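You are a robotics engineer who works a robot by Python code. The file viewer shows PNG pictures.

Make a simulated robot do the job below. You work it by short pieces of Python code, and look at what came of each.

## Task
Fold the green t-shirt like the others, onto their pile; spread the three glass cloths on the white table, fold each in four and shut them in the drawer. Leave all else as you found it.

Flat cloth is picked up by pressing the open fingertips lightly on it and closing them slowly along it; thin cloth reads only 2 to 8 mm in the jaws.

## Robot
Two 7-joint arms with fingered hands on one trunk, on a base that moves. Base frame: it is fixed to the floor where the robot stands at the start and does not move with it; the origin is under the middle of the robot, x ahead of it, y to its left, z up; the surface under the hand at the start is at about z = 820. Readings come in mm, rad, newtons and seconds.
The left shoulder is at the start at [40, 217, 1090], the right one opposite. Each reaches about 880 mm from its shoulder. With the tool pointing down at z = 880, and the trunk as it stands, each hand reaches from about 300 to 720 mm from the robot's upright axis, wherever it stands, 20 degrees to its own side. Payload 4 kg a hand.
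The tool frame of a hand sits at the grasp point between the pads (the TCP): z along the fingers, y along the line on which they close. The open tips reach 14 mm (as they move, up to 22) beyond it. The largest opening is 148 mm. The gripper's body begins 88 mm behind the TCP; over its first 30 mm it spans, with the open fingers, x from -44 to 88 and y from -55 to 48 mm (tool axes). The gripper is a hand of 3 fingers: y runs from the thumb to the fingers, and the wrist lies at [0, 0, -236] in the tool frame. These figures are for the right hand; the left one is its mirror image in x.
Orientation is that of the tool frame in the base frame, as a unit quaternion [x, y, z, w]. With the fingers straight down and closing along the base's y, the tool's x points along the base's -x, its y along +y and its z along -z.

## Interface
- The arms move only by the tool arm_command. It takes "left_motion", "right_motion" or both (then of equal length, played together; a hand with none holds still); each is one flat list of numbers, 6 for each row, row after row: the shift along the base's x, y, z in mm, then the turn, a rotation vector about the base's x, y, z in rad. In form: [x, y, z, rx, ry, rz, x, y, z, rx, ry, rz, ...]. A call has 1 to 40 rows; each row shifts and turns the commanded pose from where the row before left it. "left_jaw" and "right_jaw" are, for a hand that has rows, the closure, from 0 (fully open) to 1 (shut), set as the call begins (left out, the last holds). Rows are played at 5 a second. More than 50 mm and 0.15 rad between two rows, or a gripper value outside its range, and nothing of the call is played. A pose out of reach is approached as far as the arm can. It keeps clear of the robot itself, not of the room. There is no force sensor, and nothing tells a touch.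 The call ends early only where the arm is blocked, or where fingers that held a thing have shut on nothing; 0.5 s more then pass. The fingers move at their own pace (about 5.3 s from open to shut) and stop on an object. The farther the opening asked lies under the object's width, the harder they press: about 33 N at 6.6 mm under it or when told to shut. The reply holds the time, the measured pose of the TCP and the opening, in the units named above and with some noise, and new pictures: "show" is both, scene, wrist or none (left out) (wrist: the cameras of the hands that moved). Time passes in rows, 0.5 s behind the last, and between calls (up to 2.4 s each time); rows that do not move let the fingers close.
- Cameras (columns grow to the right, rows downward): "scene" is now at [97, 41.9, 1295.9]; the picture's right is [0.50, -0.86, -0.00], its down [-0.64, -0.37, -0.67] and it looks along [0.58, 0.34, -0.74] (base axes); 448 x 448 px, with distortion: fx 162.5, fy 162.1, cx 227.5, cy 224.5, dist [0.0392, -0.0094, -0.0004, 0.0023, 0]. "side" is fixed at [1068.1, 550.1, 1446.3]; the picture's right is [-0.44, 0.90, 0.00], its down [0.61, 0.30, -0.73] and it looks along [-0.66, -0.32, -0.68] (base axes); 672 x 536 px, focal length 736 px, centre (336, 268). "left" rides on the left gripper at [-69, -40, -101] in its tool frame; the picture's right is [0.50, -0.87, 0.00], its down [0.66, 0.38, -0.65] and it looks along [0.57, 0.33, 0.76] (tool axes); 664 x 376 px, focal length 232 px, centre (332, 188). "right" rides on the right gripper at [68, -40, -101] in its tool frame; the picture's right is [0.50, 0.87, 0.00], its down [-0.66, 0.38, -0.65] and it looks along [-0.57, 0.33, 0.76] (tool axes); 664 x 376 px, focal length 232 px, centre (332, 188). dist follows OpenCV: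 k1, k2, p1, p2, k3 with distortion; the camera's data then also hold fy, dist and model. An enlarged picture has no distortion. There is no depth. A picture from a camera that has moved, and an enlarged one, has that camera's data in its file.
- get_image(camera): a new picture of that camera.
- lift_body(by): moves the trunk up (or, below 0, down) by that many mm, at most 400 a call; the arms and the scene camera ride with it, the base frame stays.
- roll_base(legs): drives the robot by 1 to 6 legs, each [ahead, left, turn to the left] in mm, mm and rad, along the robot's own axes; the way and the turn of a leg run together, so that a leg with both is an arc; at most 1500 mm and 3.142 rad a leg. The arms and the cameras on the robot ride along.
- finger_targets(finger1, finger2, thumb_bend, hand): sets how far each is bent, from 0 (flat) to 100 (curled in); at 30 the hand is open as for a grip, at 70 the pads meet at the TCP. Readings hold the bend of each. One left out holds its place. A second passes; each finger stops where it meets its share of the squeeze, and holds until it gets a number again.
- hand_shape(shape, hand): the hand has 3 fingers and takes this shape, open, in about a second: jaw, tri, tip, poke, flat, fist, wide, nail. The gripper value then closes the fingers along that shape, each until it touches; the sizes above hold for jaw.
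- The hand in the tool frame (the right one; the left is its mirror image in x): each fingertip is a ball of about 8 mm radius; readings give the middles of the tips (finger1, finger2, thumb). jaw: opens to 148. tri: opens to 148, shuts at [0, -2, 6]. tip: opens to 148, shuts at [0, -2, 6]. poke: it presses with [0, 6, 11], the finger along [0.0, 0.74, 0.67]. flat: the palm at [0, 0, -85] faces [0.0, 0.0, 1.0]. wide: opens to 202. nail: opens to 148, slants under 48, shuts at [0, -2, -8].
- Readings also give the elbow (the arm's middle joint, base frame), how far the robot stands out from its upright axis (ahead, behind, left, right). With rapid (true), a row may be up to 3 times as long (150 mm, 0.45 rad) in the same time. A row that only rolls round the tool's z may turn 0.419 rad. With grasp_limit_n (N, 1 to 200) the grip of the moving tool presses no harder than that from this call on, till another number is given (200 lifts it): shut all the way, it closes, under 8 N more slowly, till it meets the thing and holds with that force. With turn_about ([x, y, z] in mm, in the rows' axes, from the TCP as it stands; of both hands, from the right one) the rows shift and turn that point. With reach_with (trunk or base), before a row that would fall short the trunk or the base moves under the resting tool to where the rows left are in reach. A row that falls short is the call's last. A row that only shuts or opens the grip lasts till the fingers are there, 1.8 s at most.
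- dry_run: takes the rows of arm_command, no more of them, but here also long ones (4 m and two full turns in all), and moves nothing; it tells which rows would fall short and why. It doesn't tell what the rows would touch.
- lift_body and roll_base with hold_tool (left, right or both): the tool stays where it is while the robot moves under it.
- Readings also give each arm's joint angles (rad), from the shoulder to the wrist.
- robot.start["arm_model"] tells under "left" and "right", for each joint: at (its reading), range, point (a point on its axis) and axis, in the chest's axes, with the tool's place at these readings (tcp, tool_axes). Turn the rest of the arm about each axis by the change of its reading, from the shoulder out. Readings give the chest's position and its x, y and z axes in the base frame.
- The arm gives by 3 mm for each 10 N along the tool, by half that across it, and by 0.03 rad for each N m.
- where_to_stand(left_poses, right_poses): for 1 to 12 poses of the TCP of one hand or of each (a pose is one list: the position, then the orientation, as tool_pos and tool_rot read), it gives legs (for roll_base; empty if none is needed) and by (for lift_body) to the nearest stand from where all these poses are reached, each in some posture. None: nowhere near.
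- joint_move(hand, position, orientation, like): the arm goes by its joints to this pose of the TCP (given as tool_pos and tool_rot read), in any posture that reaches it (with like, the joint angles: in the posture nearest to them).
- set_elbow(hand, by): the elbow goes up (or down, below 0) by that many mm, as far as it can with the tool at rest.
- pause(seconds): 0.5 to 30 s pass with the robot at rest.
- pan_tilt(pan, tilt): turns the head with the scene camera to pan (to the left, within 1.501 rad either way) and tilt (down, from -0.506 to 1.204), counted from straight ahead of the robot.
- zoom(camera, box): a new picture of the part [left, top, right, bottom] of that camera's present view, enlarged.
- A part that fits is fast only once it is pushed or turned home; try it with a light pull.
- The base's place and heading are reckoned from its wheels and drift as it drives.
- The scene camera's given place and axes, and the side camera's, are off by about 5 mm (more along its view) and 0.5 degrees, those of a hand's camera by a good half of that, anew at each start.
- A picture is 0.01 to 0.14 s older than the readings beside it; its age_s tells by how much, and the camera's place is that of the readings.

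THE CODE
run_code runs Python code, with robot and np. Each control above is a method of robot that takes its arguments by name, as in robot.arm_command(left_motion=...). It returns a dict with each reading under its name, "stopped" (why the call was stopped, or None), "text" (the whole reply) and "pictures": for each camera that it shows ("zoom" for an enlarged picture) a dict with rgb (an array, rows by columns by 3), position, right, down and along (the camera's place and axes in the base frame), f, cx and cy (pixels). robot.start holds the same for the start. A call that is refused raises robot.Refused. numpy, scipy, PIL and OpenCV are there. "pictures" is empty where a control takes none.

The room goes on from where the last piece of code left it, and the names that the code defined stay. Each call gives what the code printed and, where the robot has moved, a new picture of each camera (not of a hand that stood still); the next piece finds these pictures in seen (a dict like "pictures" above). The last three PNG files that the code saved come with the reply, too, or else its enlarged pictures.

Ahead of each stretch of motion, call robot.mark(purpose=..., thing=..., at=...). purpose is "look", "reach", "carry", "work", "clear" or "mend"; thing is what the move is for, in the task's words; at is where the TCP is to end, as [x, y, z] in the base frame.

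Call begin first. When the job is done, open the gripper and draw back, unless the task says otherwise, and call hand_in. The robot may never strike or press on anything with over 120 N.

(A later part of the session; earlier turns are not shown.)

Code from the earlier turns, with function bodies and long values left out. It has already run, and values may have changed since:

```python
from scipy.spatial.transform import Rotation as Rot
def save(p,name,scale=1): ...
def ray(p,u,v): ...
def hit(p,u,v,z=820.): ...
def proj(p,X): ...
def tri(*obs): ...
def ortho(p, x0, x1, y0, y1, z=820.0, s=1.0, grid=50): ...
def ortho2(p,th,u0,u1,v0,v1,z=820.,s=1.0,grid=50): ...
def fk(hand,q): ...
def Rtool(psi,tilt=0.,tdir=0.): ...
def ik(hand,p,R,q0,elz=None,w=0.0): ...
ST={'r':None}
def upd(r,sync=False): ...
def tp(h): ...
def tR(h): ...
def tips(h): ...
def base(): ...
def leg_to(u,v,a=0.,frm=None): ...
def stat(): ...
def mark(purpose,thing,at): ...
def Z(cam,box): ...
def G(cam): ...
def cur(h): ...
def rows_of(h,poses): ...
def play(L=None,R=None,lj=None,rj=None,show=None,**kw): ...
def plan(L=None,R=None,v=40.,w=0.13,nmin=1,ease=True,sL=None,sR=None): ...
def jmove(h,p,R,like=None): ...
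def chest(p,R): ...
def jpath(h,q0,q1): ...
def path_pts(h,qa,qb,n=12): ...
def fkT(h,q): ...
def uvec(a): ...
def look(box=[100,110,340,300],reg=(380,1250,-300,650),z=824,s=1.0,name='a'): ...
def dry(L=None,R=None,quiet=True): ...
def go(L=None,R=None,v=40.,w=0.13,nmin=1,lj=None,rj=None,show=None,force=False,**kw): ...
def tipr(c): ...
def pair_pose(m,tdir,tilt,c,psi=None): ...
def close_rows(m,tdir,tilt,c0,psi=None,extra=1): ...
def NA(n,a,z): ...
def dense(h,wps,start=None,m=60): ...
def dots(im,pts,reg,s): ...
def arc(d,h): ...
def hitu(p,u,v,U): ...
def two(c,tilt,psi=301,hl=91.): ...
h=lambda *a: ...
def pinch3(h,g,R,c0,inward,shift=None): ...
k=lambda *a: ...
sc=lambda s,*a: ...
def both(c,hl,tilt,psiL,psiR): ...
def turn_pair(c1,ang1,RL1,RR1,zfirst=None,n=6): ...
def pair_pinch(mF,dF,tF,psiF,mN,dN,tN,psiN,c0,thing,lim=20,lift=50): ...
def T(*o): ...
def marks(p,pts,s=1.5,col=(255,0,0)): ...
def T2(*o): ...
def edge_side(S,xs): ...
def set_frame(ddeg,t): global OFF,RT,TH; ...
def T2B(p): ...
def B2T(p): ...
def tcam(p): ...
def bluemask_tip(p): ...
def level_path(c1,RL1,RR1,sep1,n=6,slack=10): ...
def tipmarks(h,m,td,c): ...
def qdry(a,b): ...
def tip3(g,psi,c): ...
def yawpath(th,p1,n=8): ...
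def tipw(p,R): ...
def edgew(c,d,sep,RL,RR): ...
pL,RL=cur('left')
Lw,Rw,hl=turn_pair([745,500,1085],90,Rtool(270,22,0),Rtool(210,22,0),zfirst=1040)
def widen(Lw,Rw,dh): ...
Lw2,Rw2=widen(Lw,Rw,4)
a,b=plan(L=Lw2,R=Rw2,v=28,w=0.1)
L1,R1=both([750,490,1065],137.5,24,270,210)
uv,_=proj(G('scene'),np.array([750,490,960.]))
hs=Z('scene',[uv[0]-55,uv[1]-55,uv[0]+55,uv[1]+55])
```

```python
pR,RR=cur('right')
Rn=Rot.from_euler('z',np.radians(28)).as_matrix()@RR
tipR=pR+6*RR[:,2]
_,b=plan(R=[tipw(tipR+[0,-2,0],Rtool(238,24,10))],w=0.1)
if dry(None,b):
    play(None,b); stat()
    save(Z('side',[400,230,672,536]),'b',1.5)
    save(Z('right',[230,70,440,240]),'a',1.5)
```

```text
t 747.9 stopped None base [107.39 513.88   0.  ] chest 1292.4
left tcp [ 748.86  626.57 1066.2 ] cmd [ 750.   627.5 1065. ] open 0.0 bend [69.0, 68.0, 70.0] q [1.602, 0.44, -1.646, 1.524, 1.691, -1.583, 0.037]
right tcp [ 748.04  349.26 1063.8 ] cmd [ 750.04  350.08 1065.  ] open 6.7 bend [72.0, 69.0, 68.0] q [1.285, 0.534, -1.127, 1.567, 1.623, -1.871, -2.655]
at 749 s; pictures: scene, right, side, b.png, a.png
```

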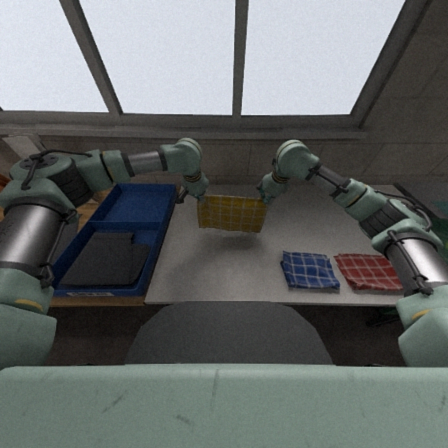

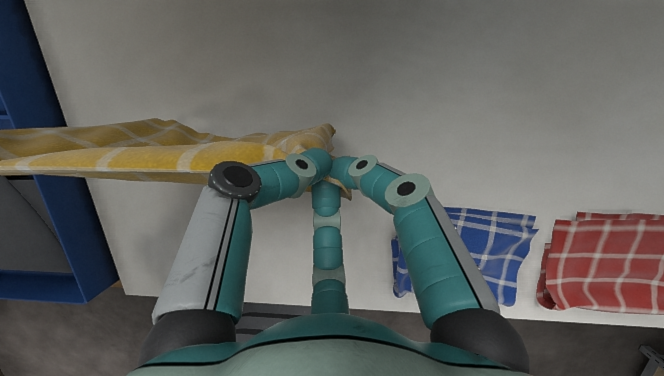

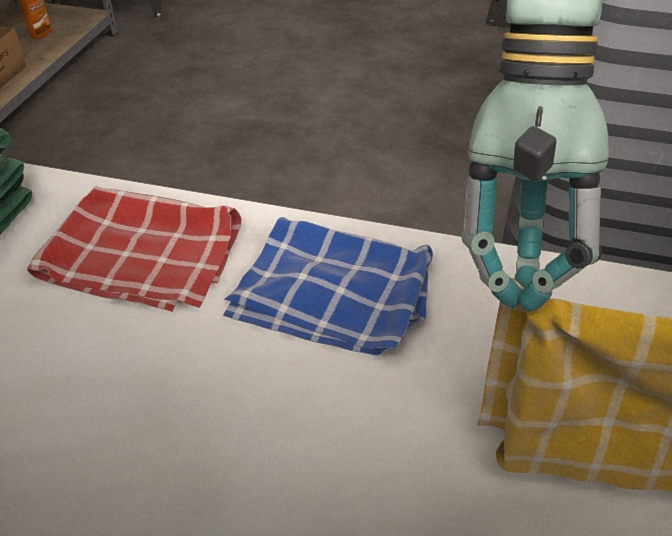

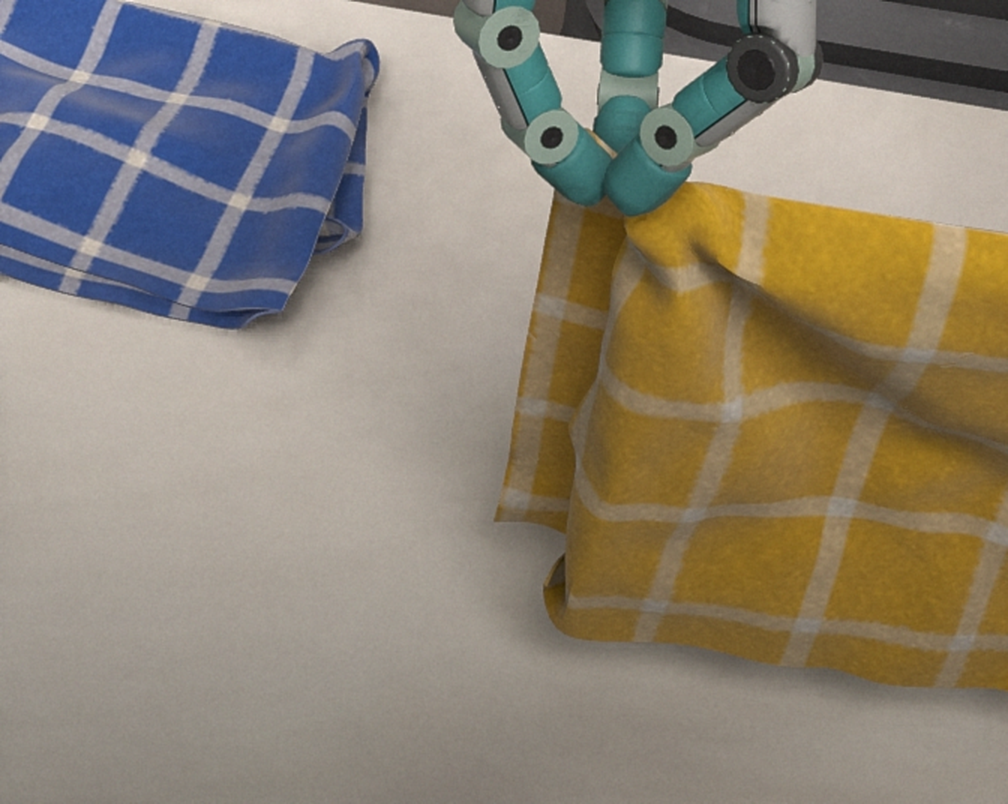

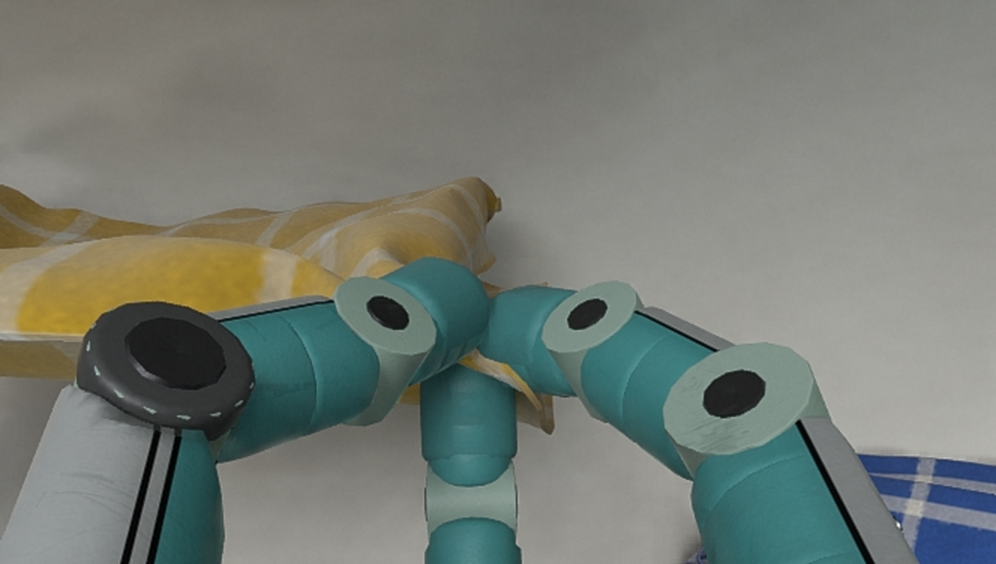

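```python
W=[both([742,490,1025],138,24,270,212),both([650,490,945],138,22,270,200),both([560,490,880],138,20,270,200),both([490,490,848],138,16,270,200)]
a,b=plan(L=[w[0] for w in W],R=[w[1] for w in W],v=24,w=0.12)
if dry(a,b):
    mark('work','yellow glass cloth (first fold)',a[-1][0])
    play(a,b); stat()
    save(Z('side',[400,200,672,480]),'b',1.5)
    save(G('right'),'a',1.5)
    uv,_=proj(G('scene'),np.array([600,490,830.]))
    hs=Z('scene',[uv[0]-55,uv[1]-55,uv[0]+55,uv[1]+55]); save(ortho(hs,420,760,290,700,z=825,s=2.2),'c')
```

```text
t 753.6 stopped None base [107.39 513.88   0.  ] chest 1292.6
left tcp [489.05 627.65 849.2 ] cmd [490. 628. 848.] open 0.0 bend [69.0, 68.0, 70.0] q [1.166, 0.548, -1.904, 2.168, 1.201, -1.691, 0.744]
right tcp [488.24 351.05 847.1 ] cmd [490. 352. 848.] open 5.7 bend [73.0, 68.0, 68.0] q [0.745, 0.71, -1.375, 2.204, 1.208, -1.918, -1.471]
at 754 s; pictures: scene, right, left, side, b.png, a.png, c.png
```

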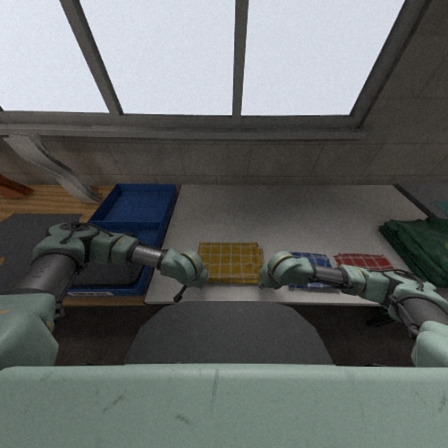

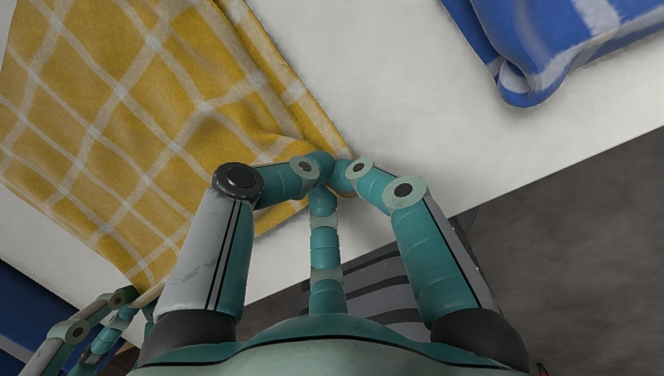

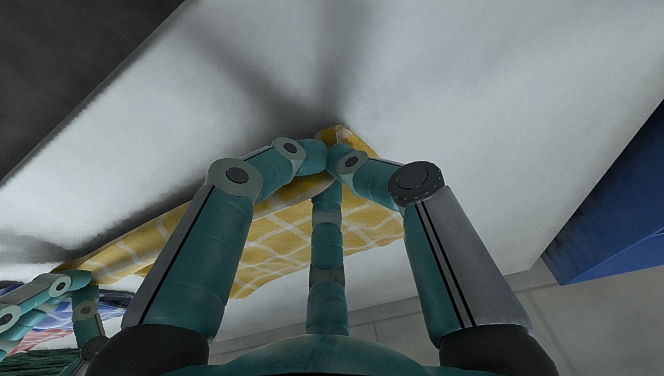

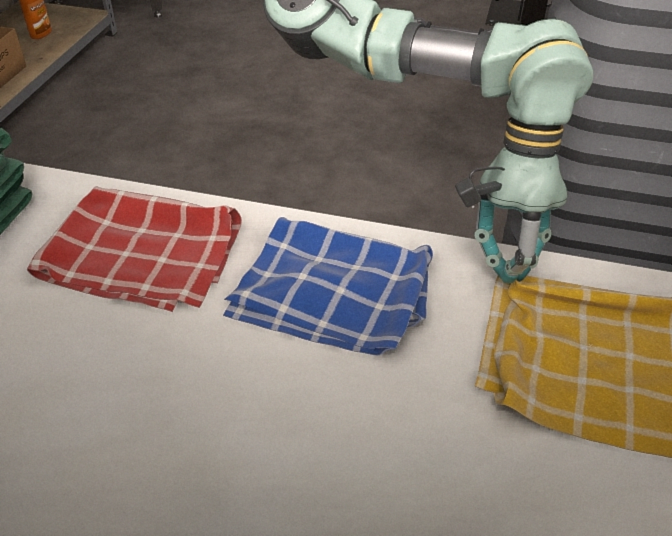

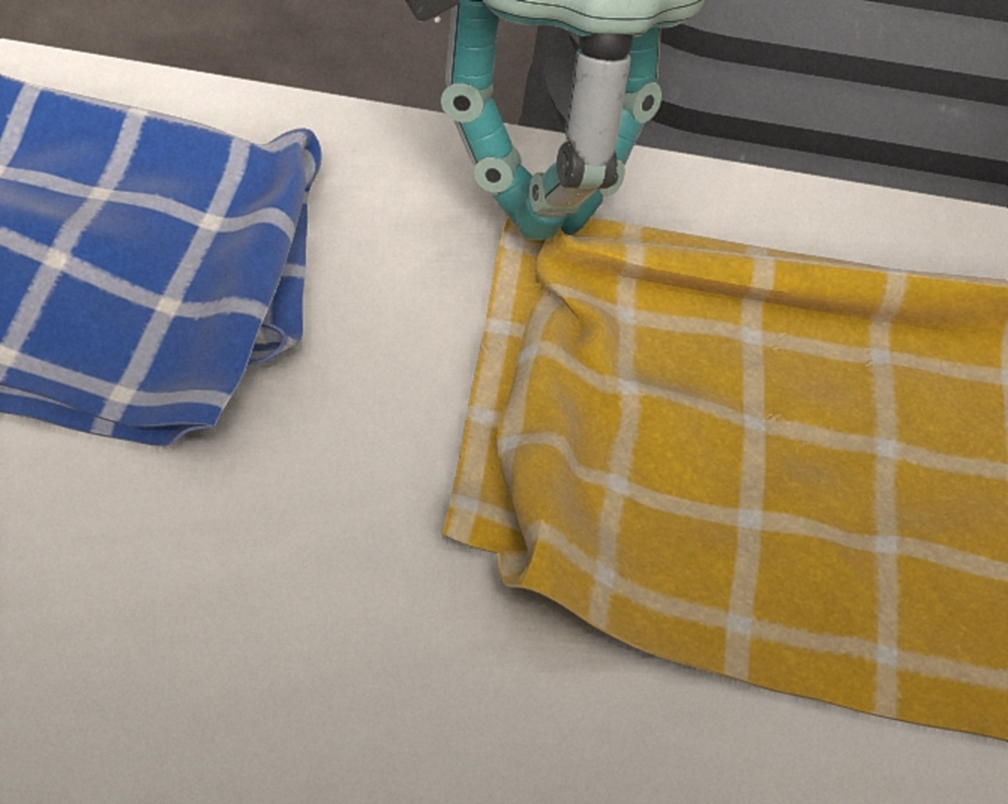

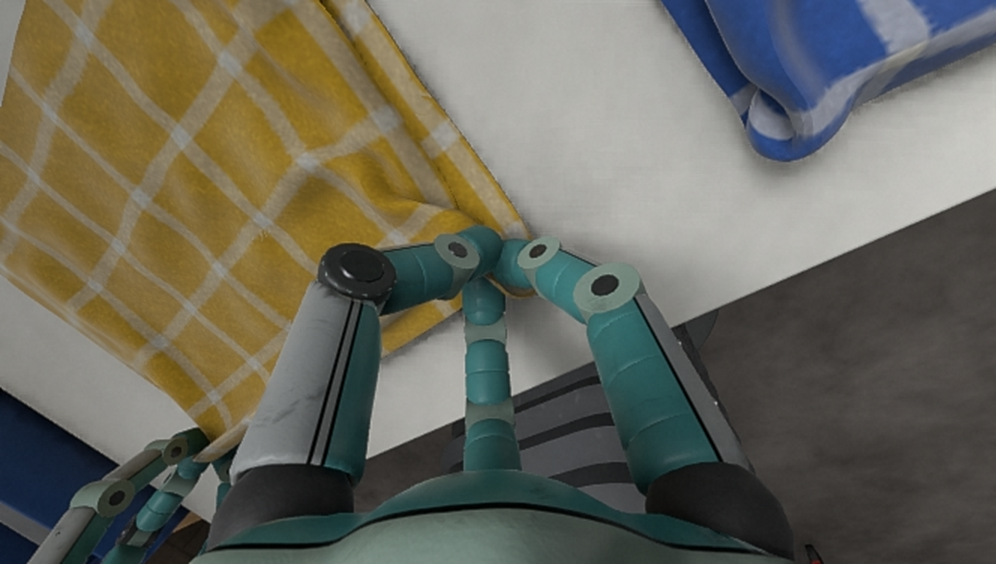

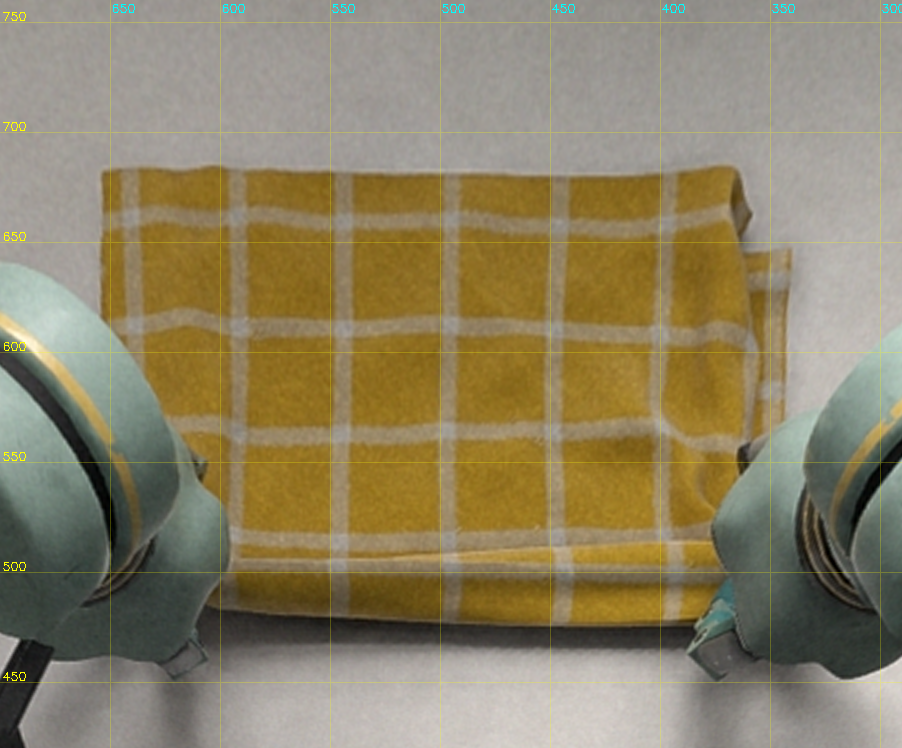

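```python
W=[both([560,490,930],138,14,270,200),both([660,490,1030],138,12,270,200),both([745,490,1050],138,12,270,200),both([745,490,1016],138,10,270,200)]
a,b=plan(L=[w[0] for w in W],R=[w[1] for w in W],v=28,w=0.12)
if dry(a,b):
    mark('mend','yellow glass cloth (first fold)',[490,628,848])
    play(a,b); stat()
    save(Z('side',[400,230,672,536]),'b',1.5)
    uv,_=proj(G('scene'),np.array([750,490,900.]))
    hs=Z('scene',[uv[0]-50,uv[1]-50,uv[0]+50,uv[1]+50]); save(hs,'a',2)
```

```text
t 757.3 stopped None base [107.39 513.88   0.  ] chest 1293.8
left tcp [ 744.28  628.26 1017.  ] cmd [ 745.  628. 1016.] open 0.0 bend [69.0, 68.0, 70.0] q [1.522, 0.349, -1.623, 1.244, 1.904, -1.658, -0.157]
right tcp [ 743.61  351.23 1014.7 ] cmd [ 745.  352. 1016.] open 5.7 bend [73.0, 68.0, 68.0] q [1.281, 0.405, -1.161, 1.286, 1.765, -2.009, -2.051]
at 758 s; pictures: scene, right, left, side, b.png, a.png
```

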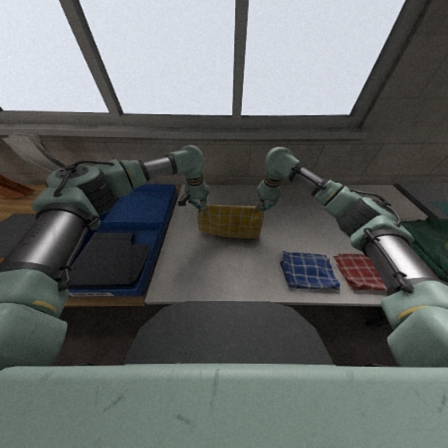

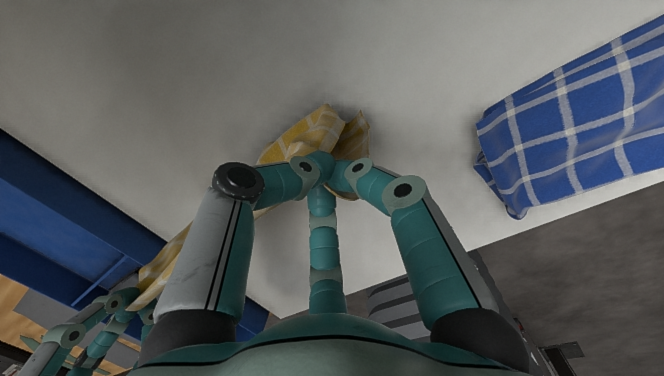

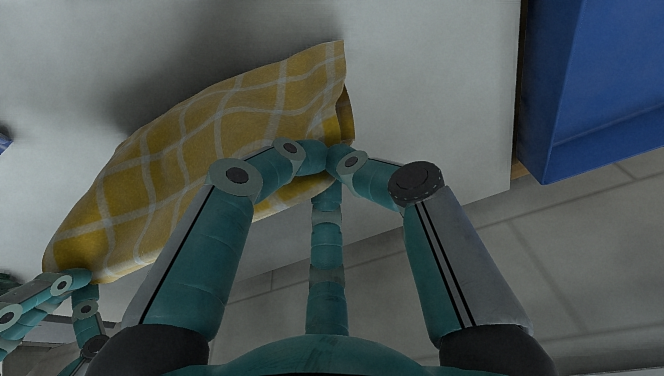

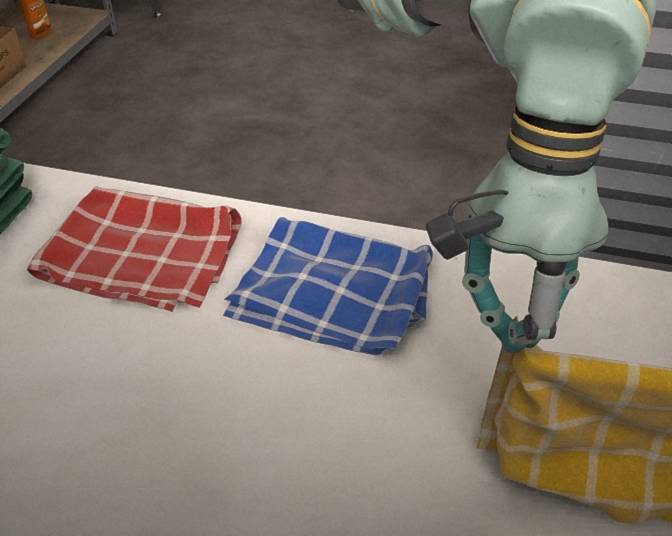

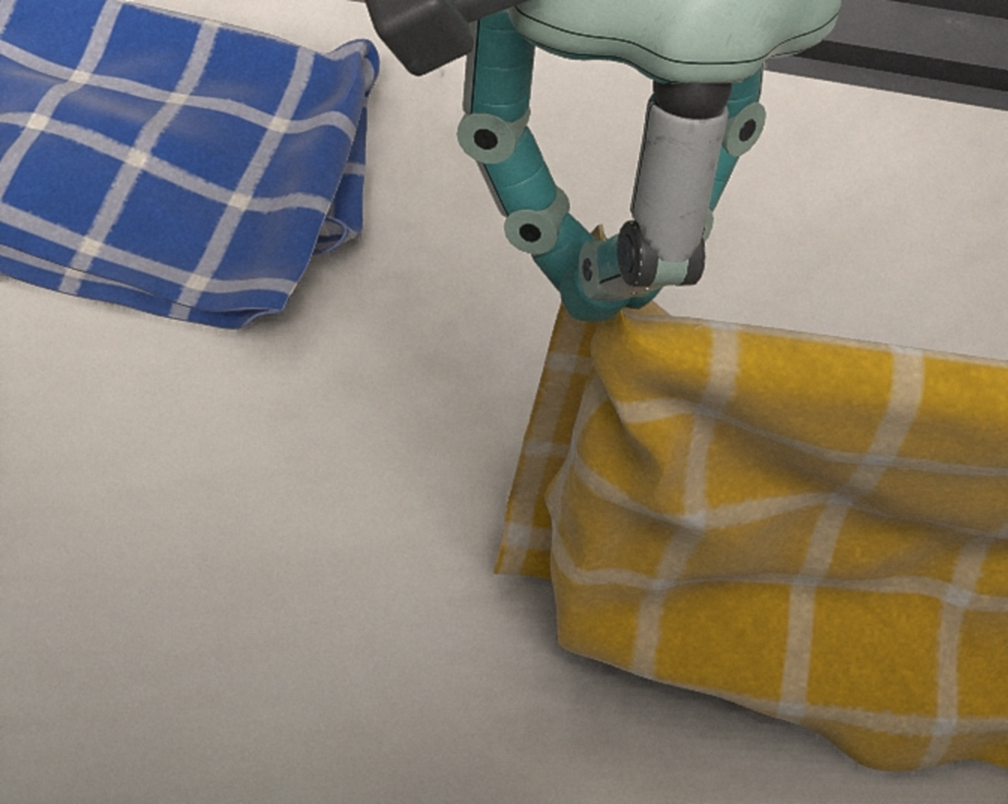

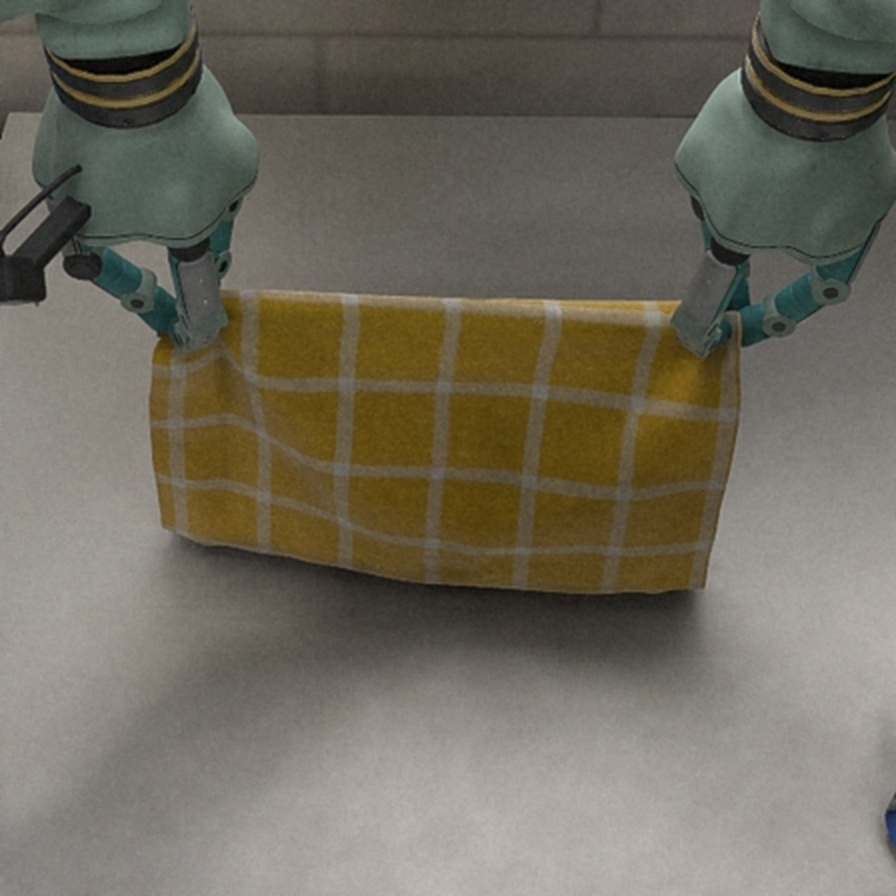

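```python
W=[both([668,490,1014],138,10,270,200),both([600,490,972],138,12,270,200),both([540,490,915],138,14,270,200),both([490,490,852],138,16,270,200)]
a,b=plan(L=[w[0] for w in W],R=[w[1] for w in W],v=22,w=0.12)
if dry(a,b):
    play(a,b); stat()
    save(Z('side',[400,200,672,480]),'b',1.5)
    save(G('left'),'a',1.5)
    uv,_=proj(G('scene'),np.array([600,490,830.]))
    hs=Z('scene',[uv[0]-55,uv[1]-55,uv[0]+55,uv[1]+55]); save(ortho(hs,420,760,290,700,z=825,s=2.2),'c')
```

```text
t 762.9 stopped None base [107.39 513.88   0.  ] chest 1294.1
left tcp [489.16 628.34 853.3 ] cmd [490. 628. 852.] open 0.0 bend [70.0, 68.0, 70.0] q [1.185, 0.55, -1.918, 2.173, 1.204, -1.674, 0.738]
right tcp [488.31 351.44 850.9 ] cmd [490. 352. 852.] open 5.6 bend [73.0, 68.0, 68.0] q [0.754, 0.709, -1.379, 2.206, 1.222, -1.93, -1.459]
at 763 s; pictures: scene, right, left, side, b.png, a.png, c.png
```

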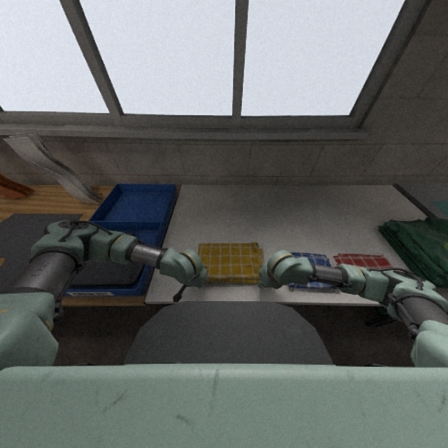

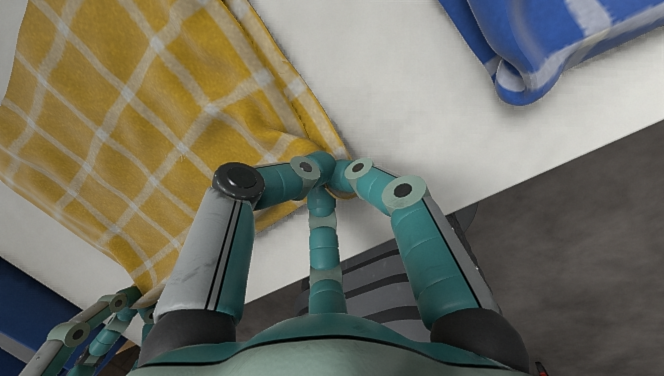

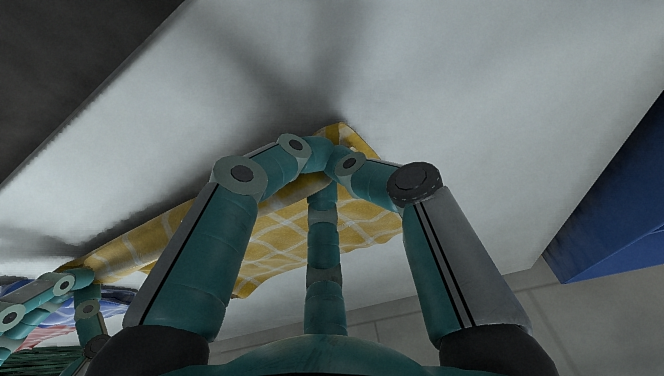

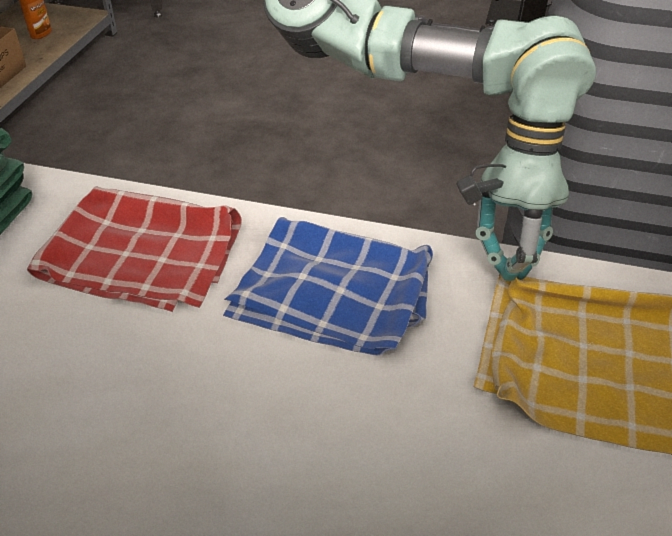

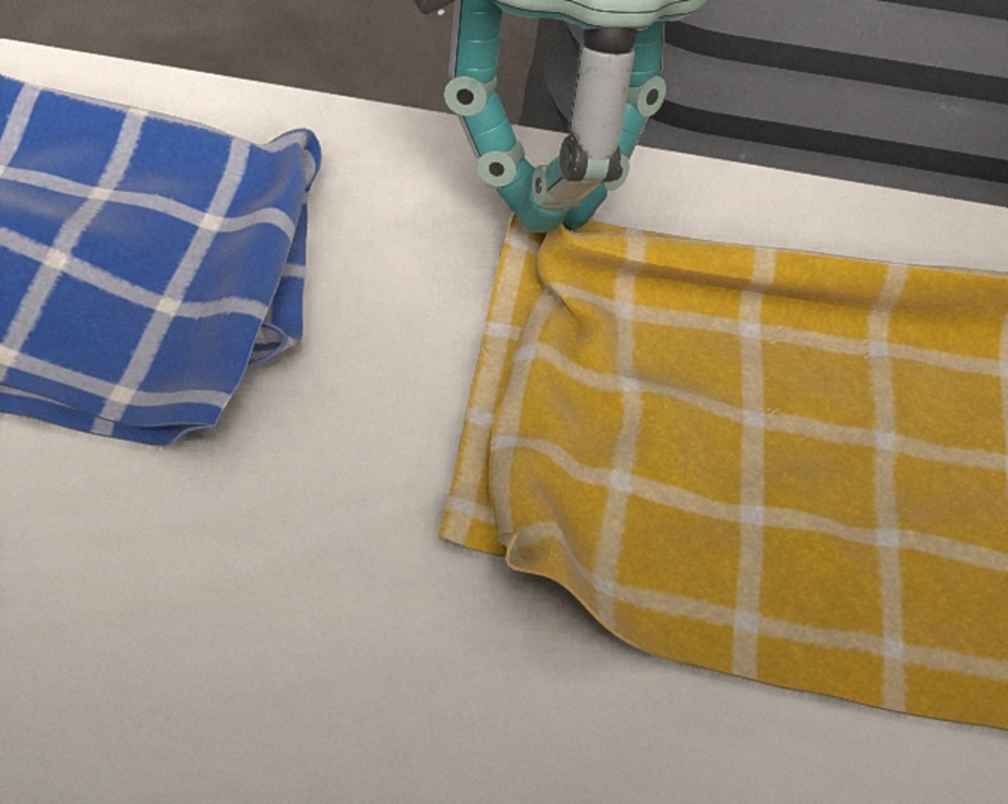

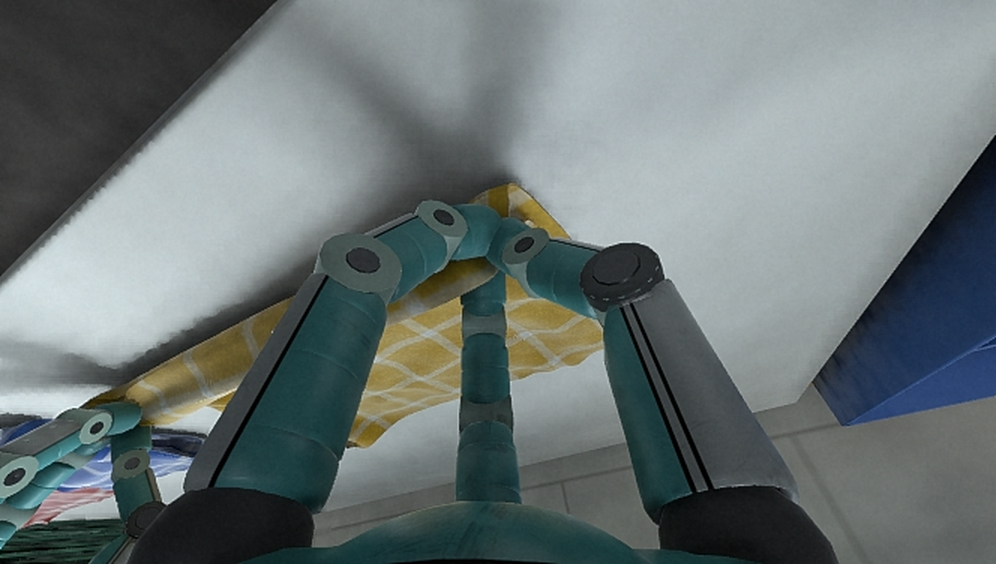

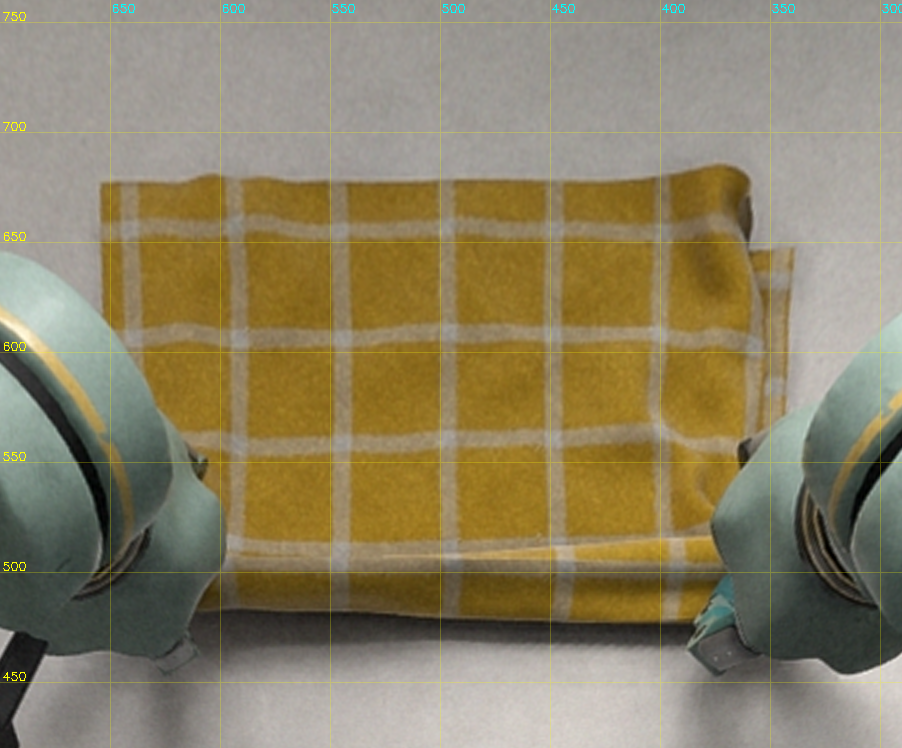

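```python
def bothh(u,z,tilt,hd=0,vc=490,hl=138,pL=270,pR=200):
    return tipw([u,vc+hl-0.0,z],Rtool(pL,tilt,-hd)),tipw([u,vc-hl,z],Rtool(pR,tilt,hd))
W=[bothh(570,930,26,2,pL=266),bothh(690,1025,46,6,pL=260),bothh(835,1042,60,10,pL=255),bothh(835,1008,60,10,pL=255),bothh(770,998,60,10,pL=255),bothh(705,952,60,10,pL=255),bothh(650,902,60,10,pL=255),bothh(620,876,60,10,pL=255)]
W2=[bothh(560,862,40,6,pL=262),bothh(495,845,18,0)]
a,b=plan(L=[w[0] for w in W+W2],R=[w[1] for w in W+W2],v=28,w=0.12); print(len(a),dry(a,b))
a,b=plan(L=[w[0] for w in W],R=[w[1] for w in W],v=28,w=0.12)
cam=np.array([-69,-40,-101.]); print(min((p+R@cam)[2] for p,R in a))
```

```text
33 True
872.9907993114723
at 763 s; pictures: scene, side
```

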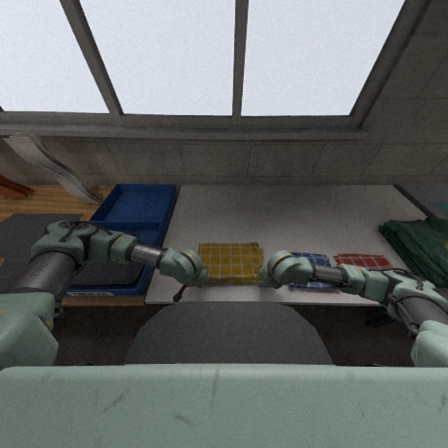

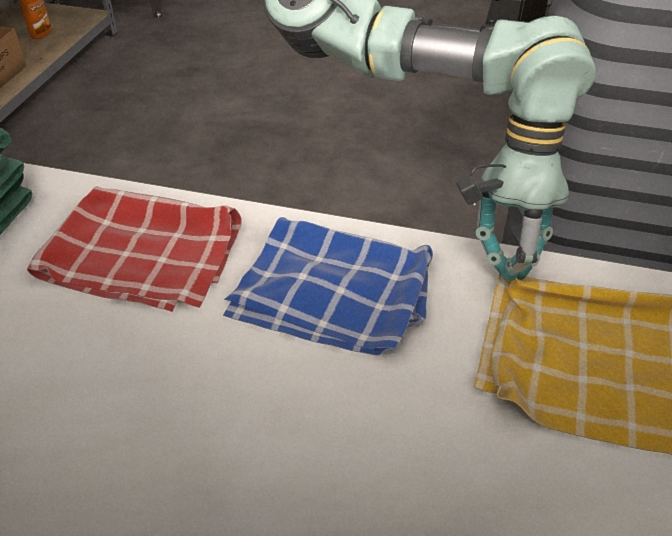

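```python
mark('mend','yellow glass cloth (first fold)',a[-1][0])
play(a,b); stat(); print(ST['r']['left_elbow'],ST['r']['right_elbow'])
save(Z('side',[380,260,672,536]),'b',1.5)
uv,_=proj(G('scene'),np.array([700,490,830.]))
hs=Z('scene',[uv[0]-50,uv[1]-50,uv[0]+50,uv[1]+50]); save(ortho(hs,540,880,290,700,z=825,s=2.2),'c')
```

```text
t 768.8 stopped None base [107.39 513.88   0.  ] chest 1293.5
left tcp [613.85 628.99 880.3 ] cmd [614.88 628.9  879.  ] open 0.0 bend [70.0, 68.0, 70.0] q [0.88, 0.653, -1.773, 2.025, 0.124, -1.508, 0.478]
right tcp [613.12 350.45 877.7 ] cmd [614.88 351.1  879.  ] open 5.6 bend [73.0, 68.0, 68.0] q [0.415, 0.73, -1.148, 2.037, 0.019, -1.208, -1.709]
[202.0, 986.0, 1093.0] [241.0, 126.0, 1034.0]
at 769 s; pictures: scene, right, left, side, b.png, c.png
```

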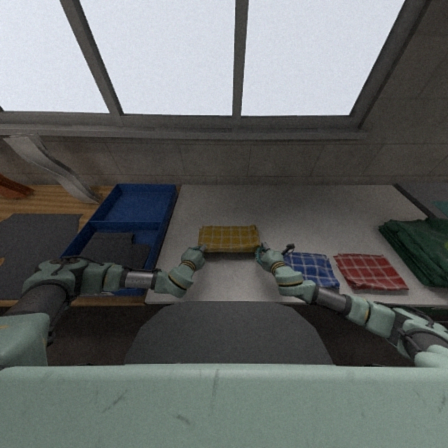

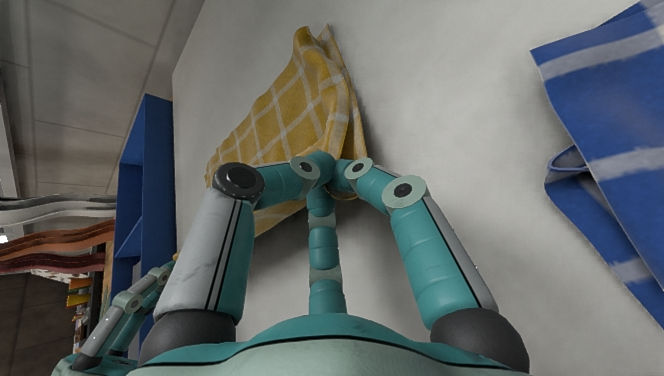

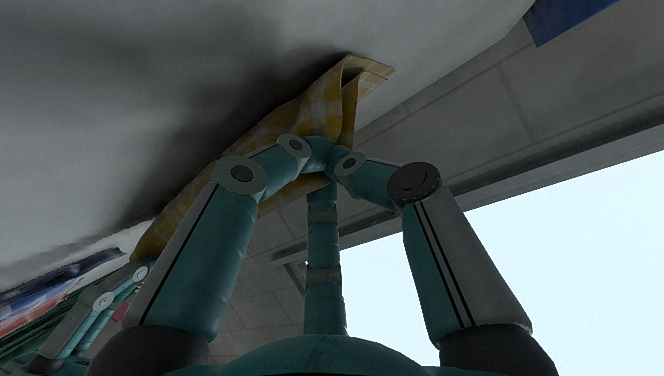

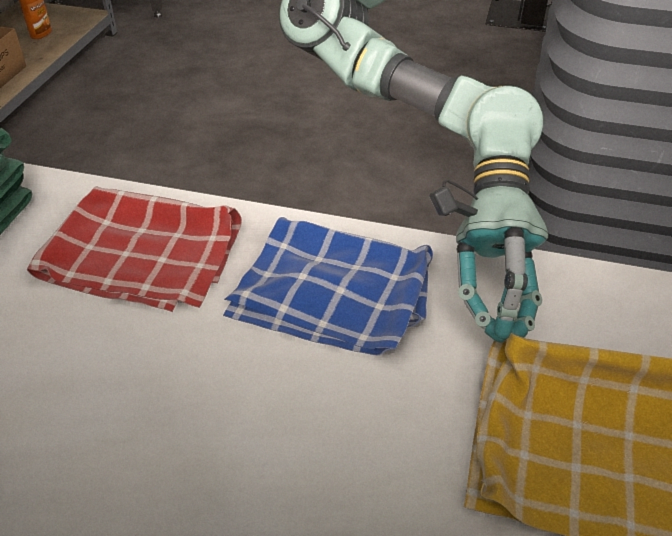

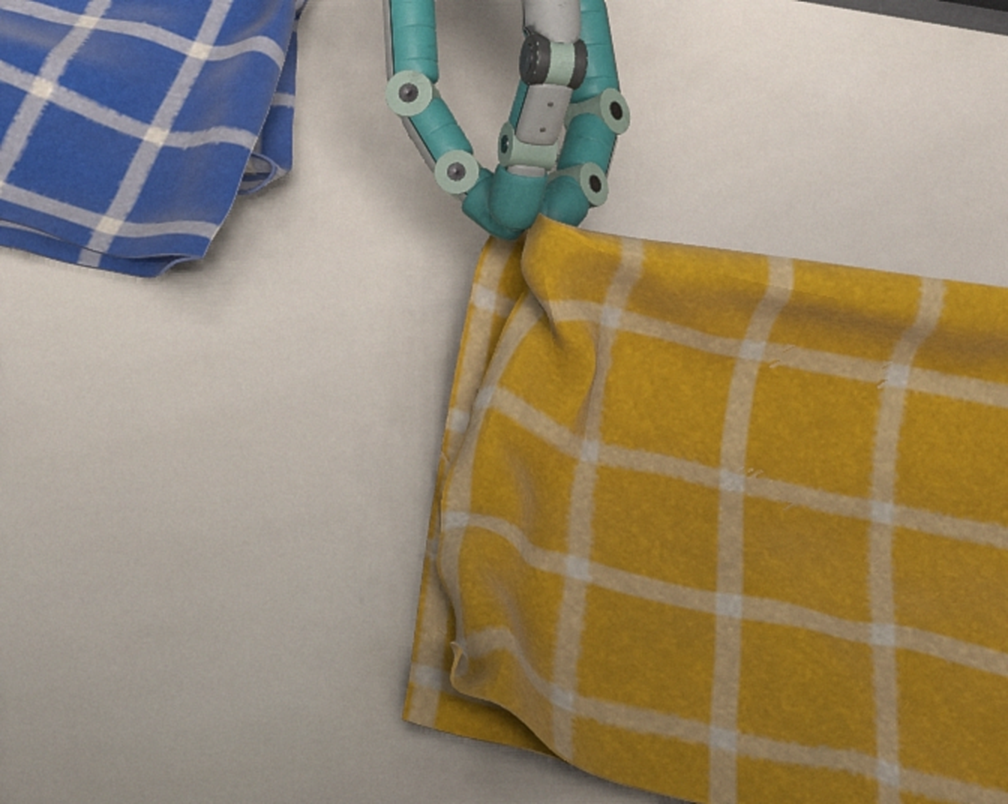

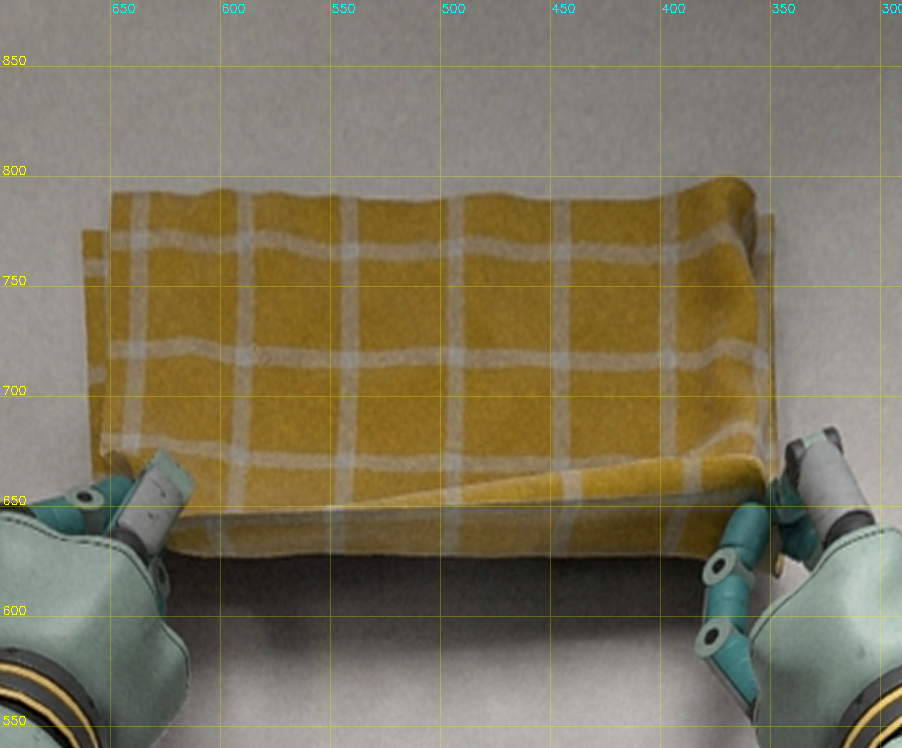

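```python
W2=[bothh(590,862,38,5,pL=262),bothh(560,848,20,0),bothh(512,843,16,0)]
a,b=plan(L=[w[0] for w in W2],R=[w[1] for w in W2],v=22,w=0.12)
pL,RL=a[-1]; pR,RR=b[-1]; n=8
a2=[(pL+np.array([-10,10,0])*(i+1)/n,RL) for i in range(n)]; b2=[(pR+np.array([-10,-10,0])*(i+1)/n,RR) for i in range(n)]
a2+=[(pL+d,RL) for d in ([-18,20,2],[-26,30,10],[-28,32,35],[-20,25,70])]
b2+=[(pR+d,RR) for d in ([-18,-18,2],[-26,-24,12],[-28,-24,37],[-20,-18,70])]
if dry(a+a2,b+b2):
    mark('work','yellow glass cloth (first fold)',pL)
    play(a,b)
    mark('clear','yellow glass cloth',a2[-1][0])
    play(a2,b2,lj=0.675,rj=0.675); stat()
    save(Z('side',[400,200,672,480]),'b',1.5)
    save(G('left'),'a',1.5)
    uv,_=proj(G('scene'),np.array([600,490,830.]))
    hs=Z('scene',[uv[0]-55,uv[1]-55,uv[0]+55,uv[1]+55]); save(ortho(hs,420,760,290,700,z=825,s=2.2),'c')
```

```text
t 774.8 stopped None base [107.39 513.88   0.  ] chest 1293.9
left tcp [489.67 652.7  919.9 ] cmd [490.35 653.   918.77] open 50.4 bend [57.0, 57.0, 57.0] q [1.143, 0.672, -1.646, 2.332, 1.443, -1.934, 0.731]
right tcp [488.31 332.98 917.4 ] cmd [490.35 334.   918.77] open 50.4 bend [57.0, 57.0, 56.0] q [0.735, 0.742, -1.143, 2.356, 1.518, -2.22, -1.363]
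at 775 s; pictures: scene, right, left, side, b.png, a.png, c.png
```

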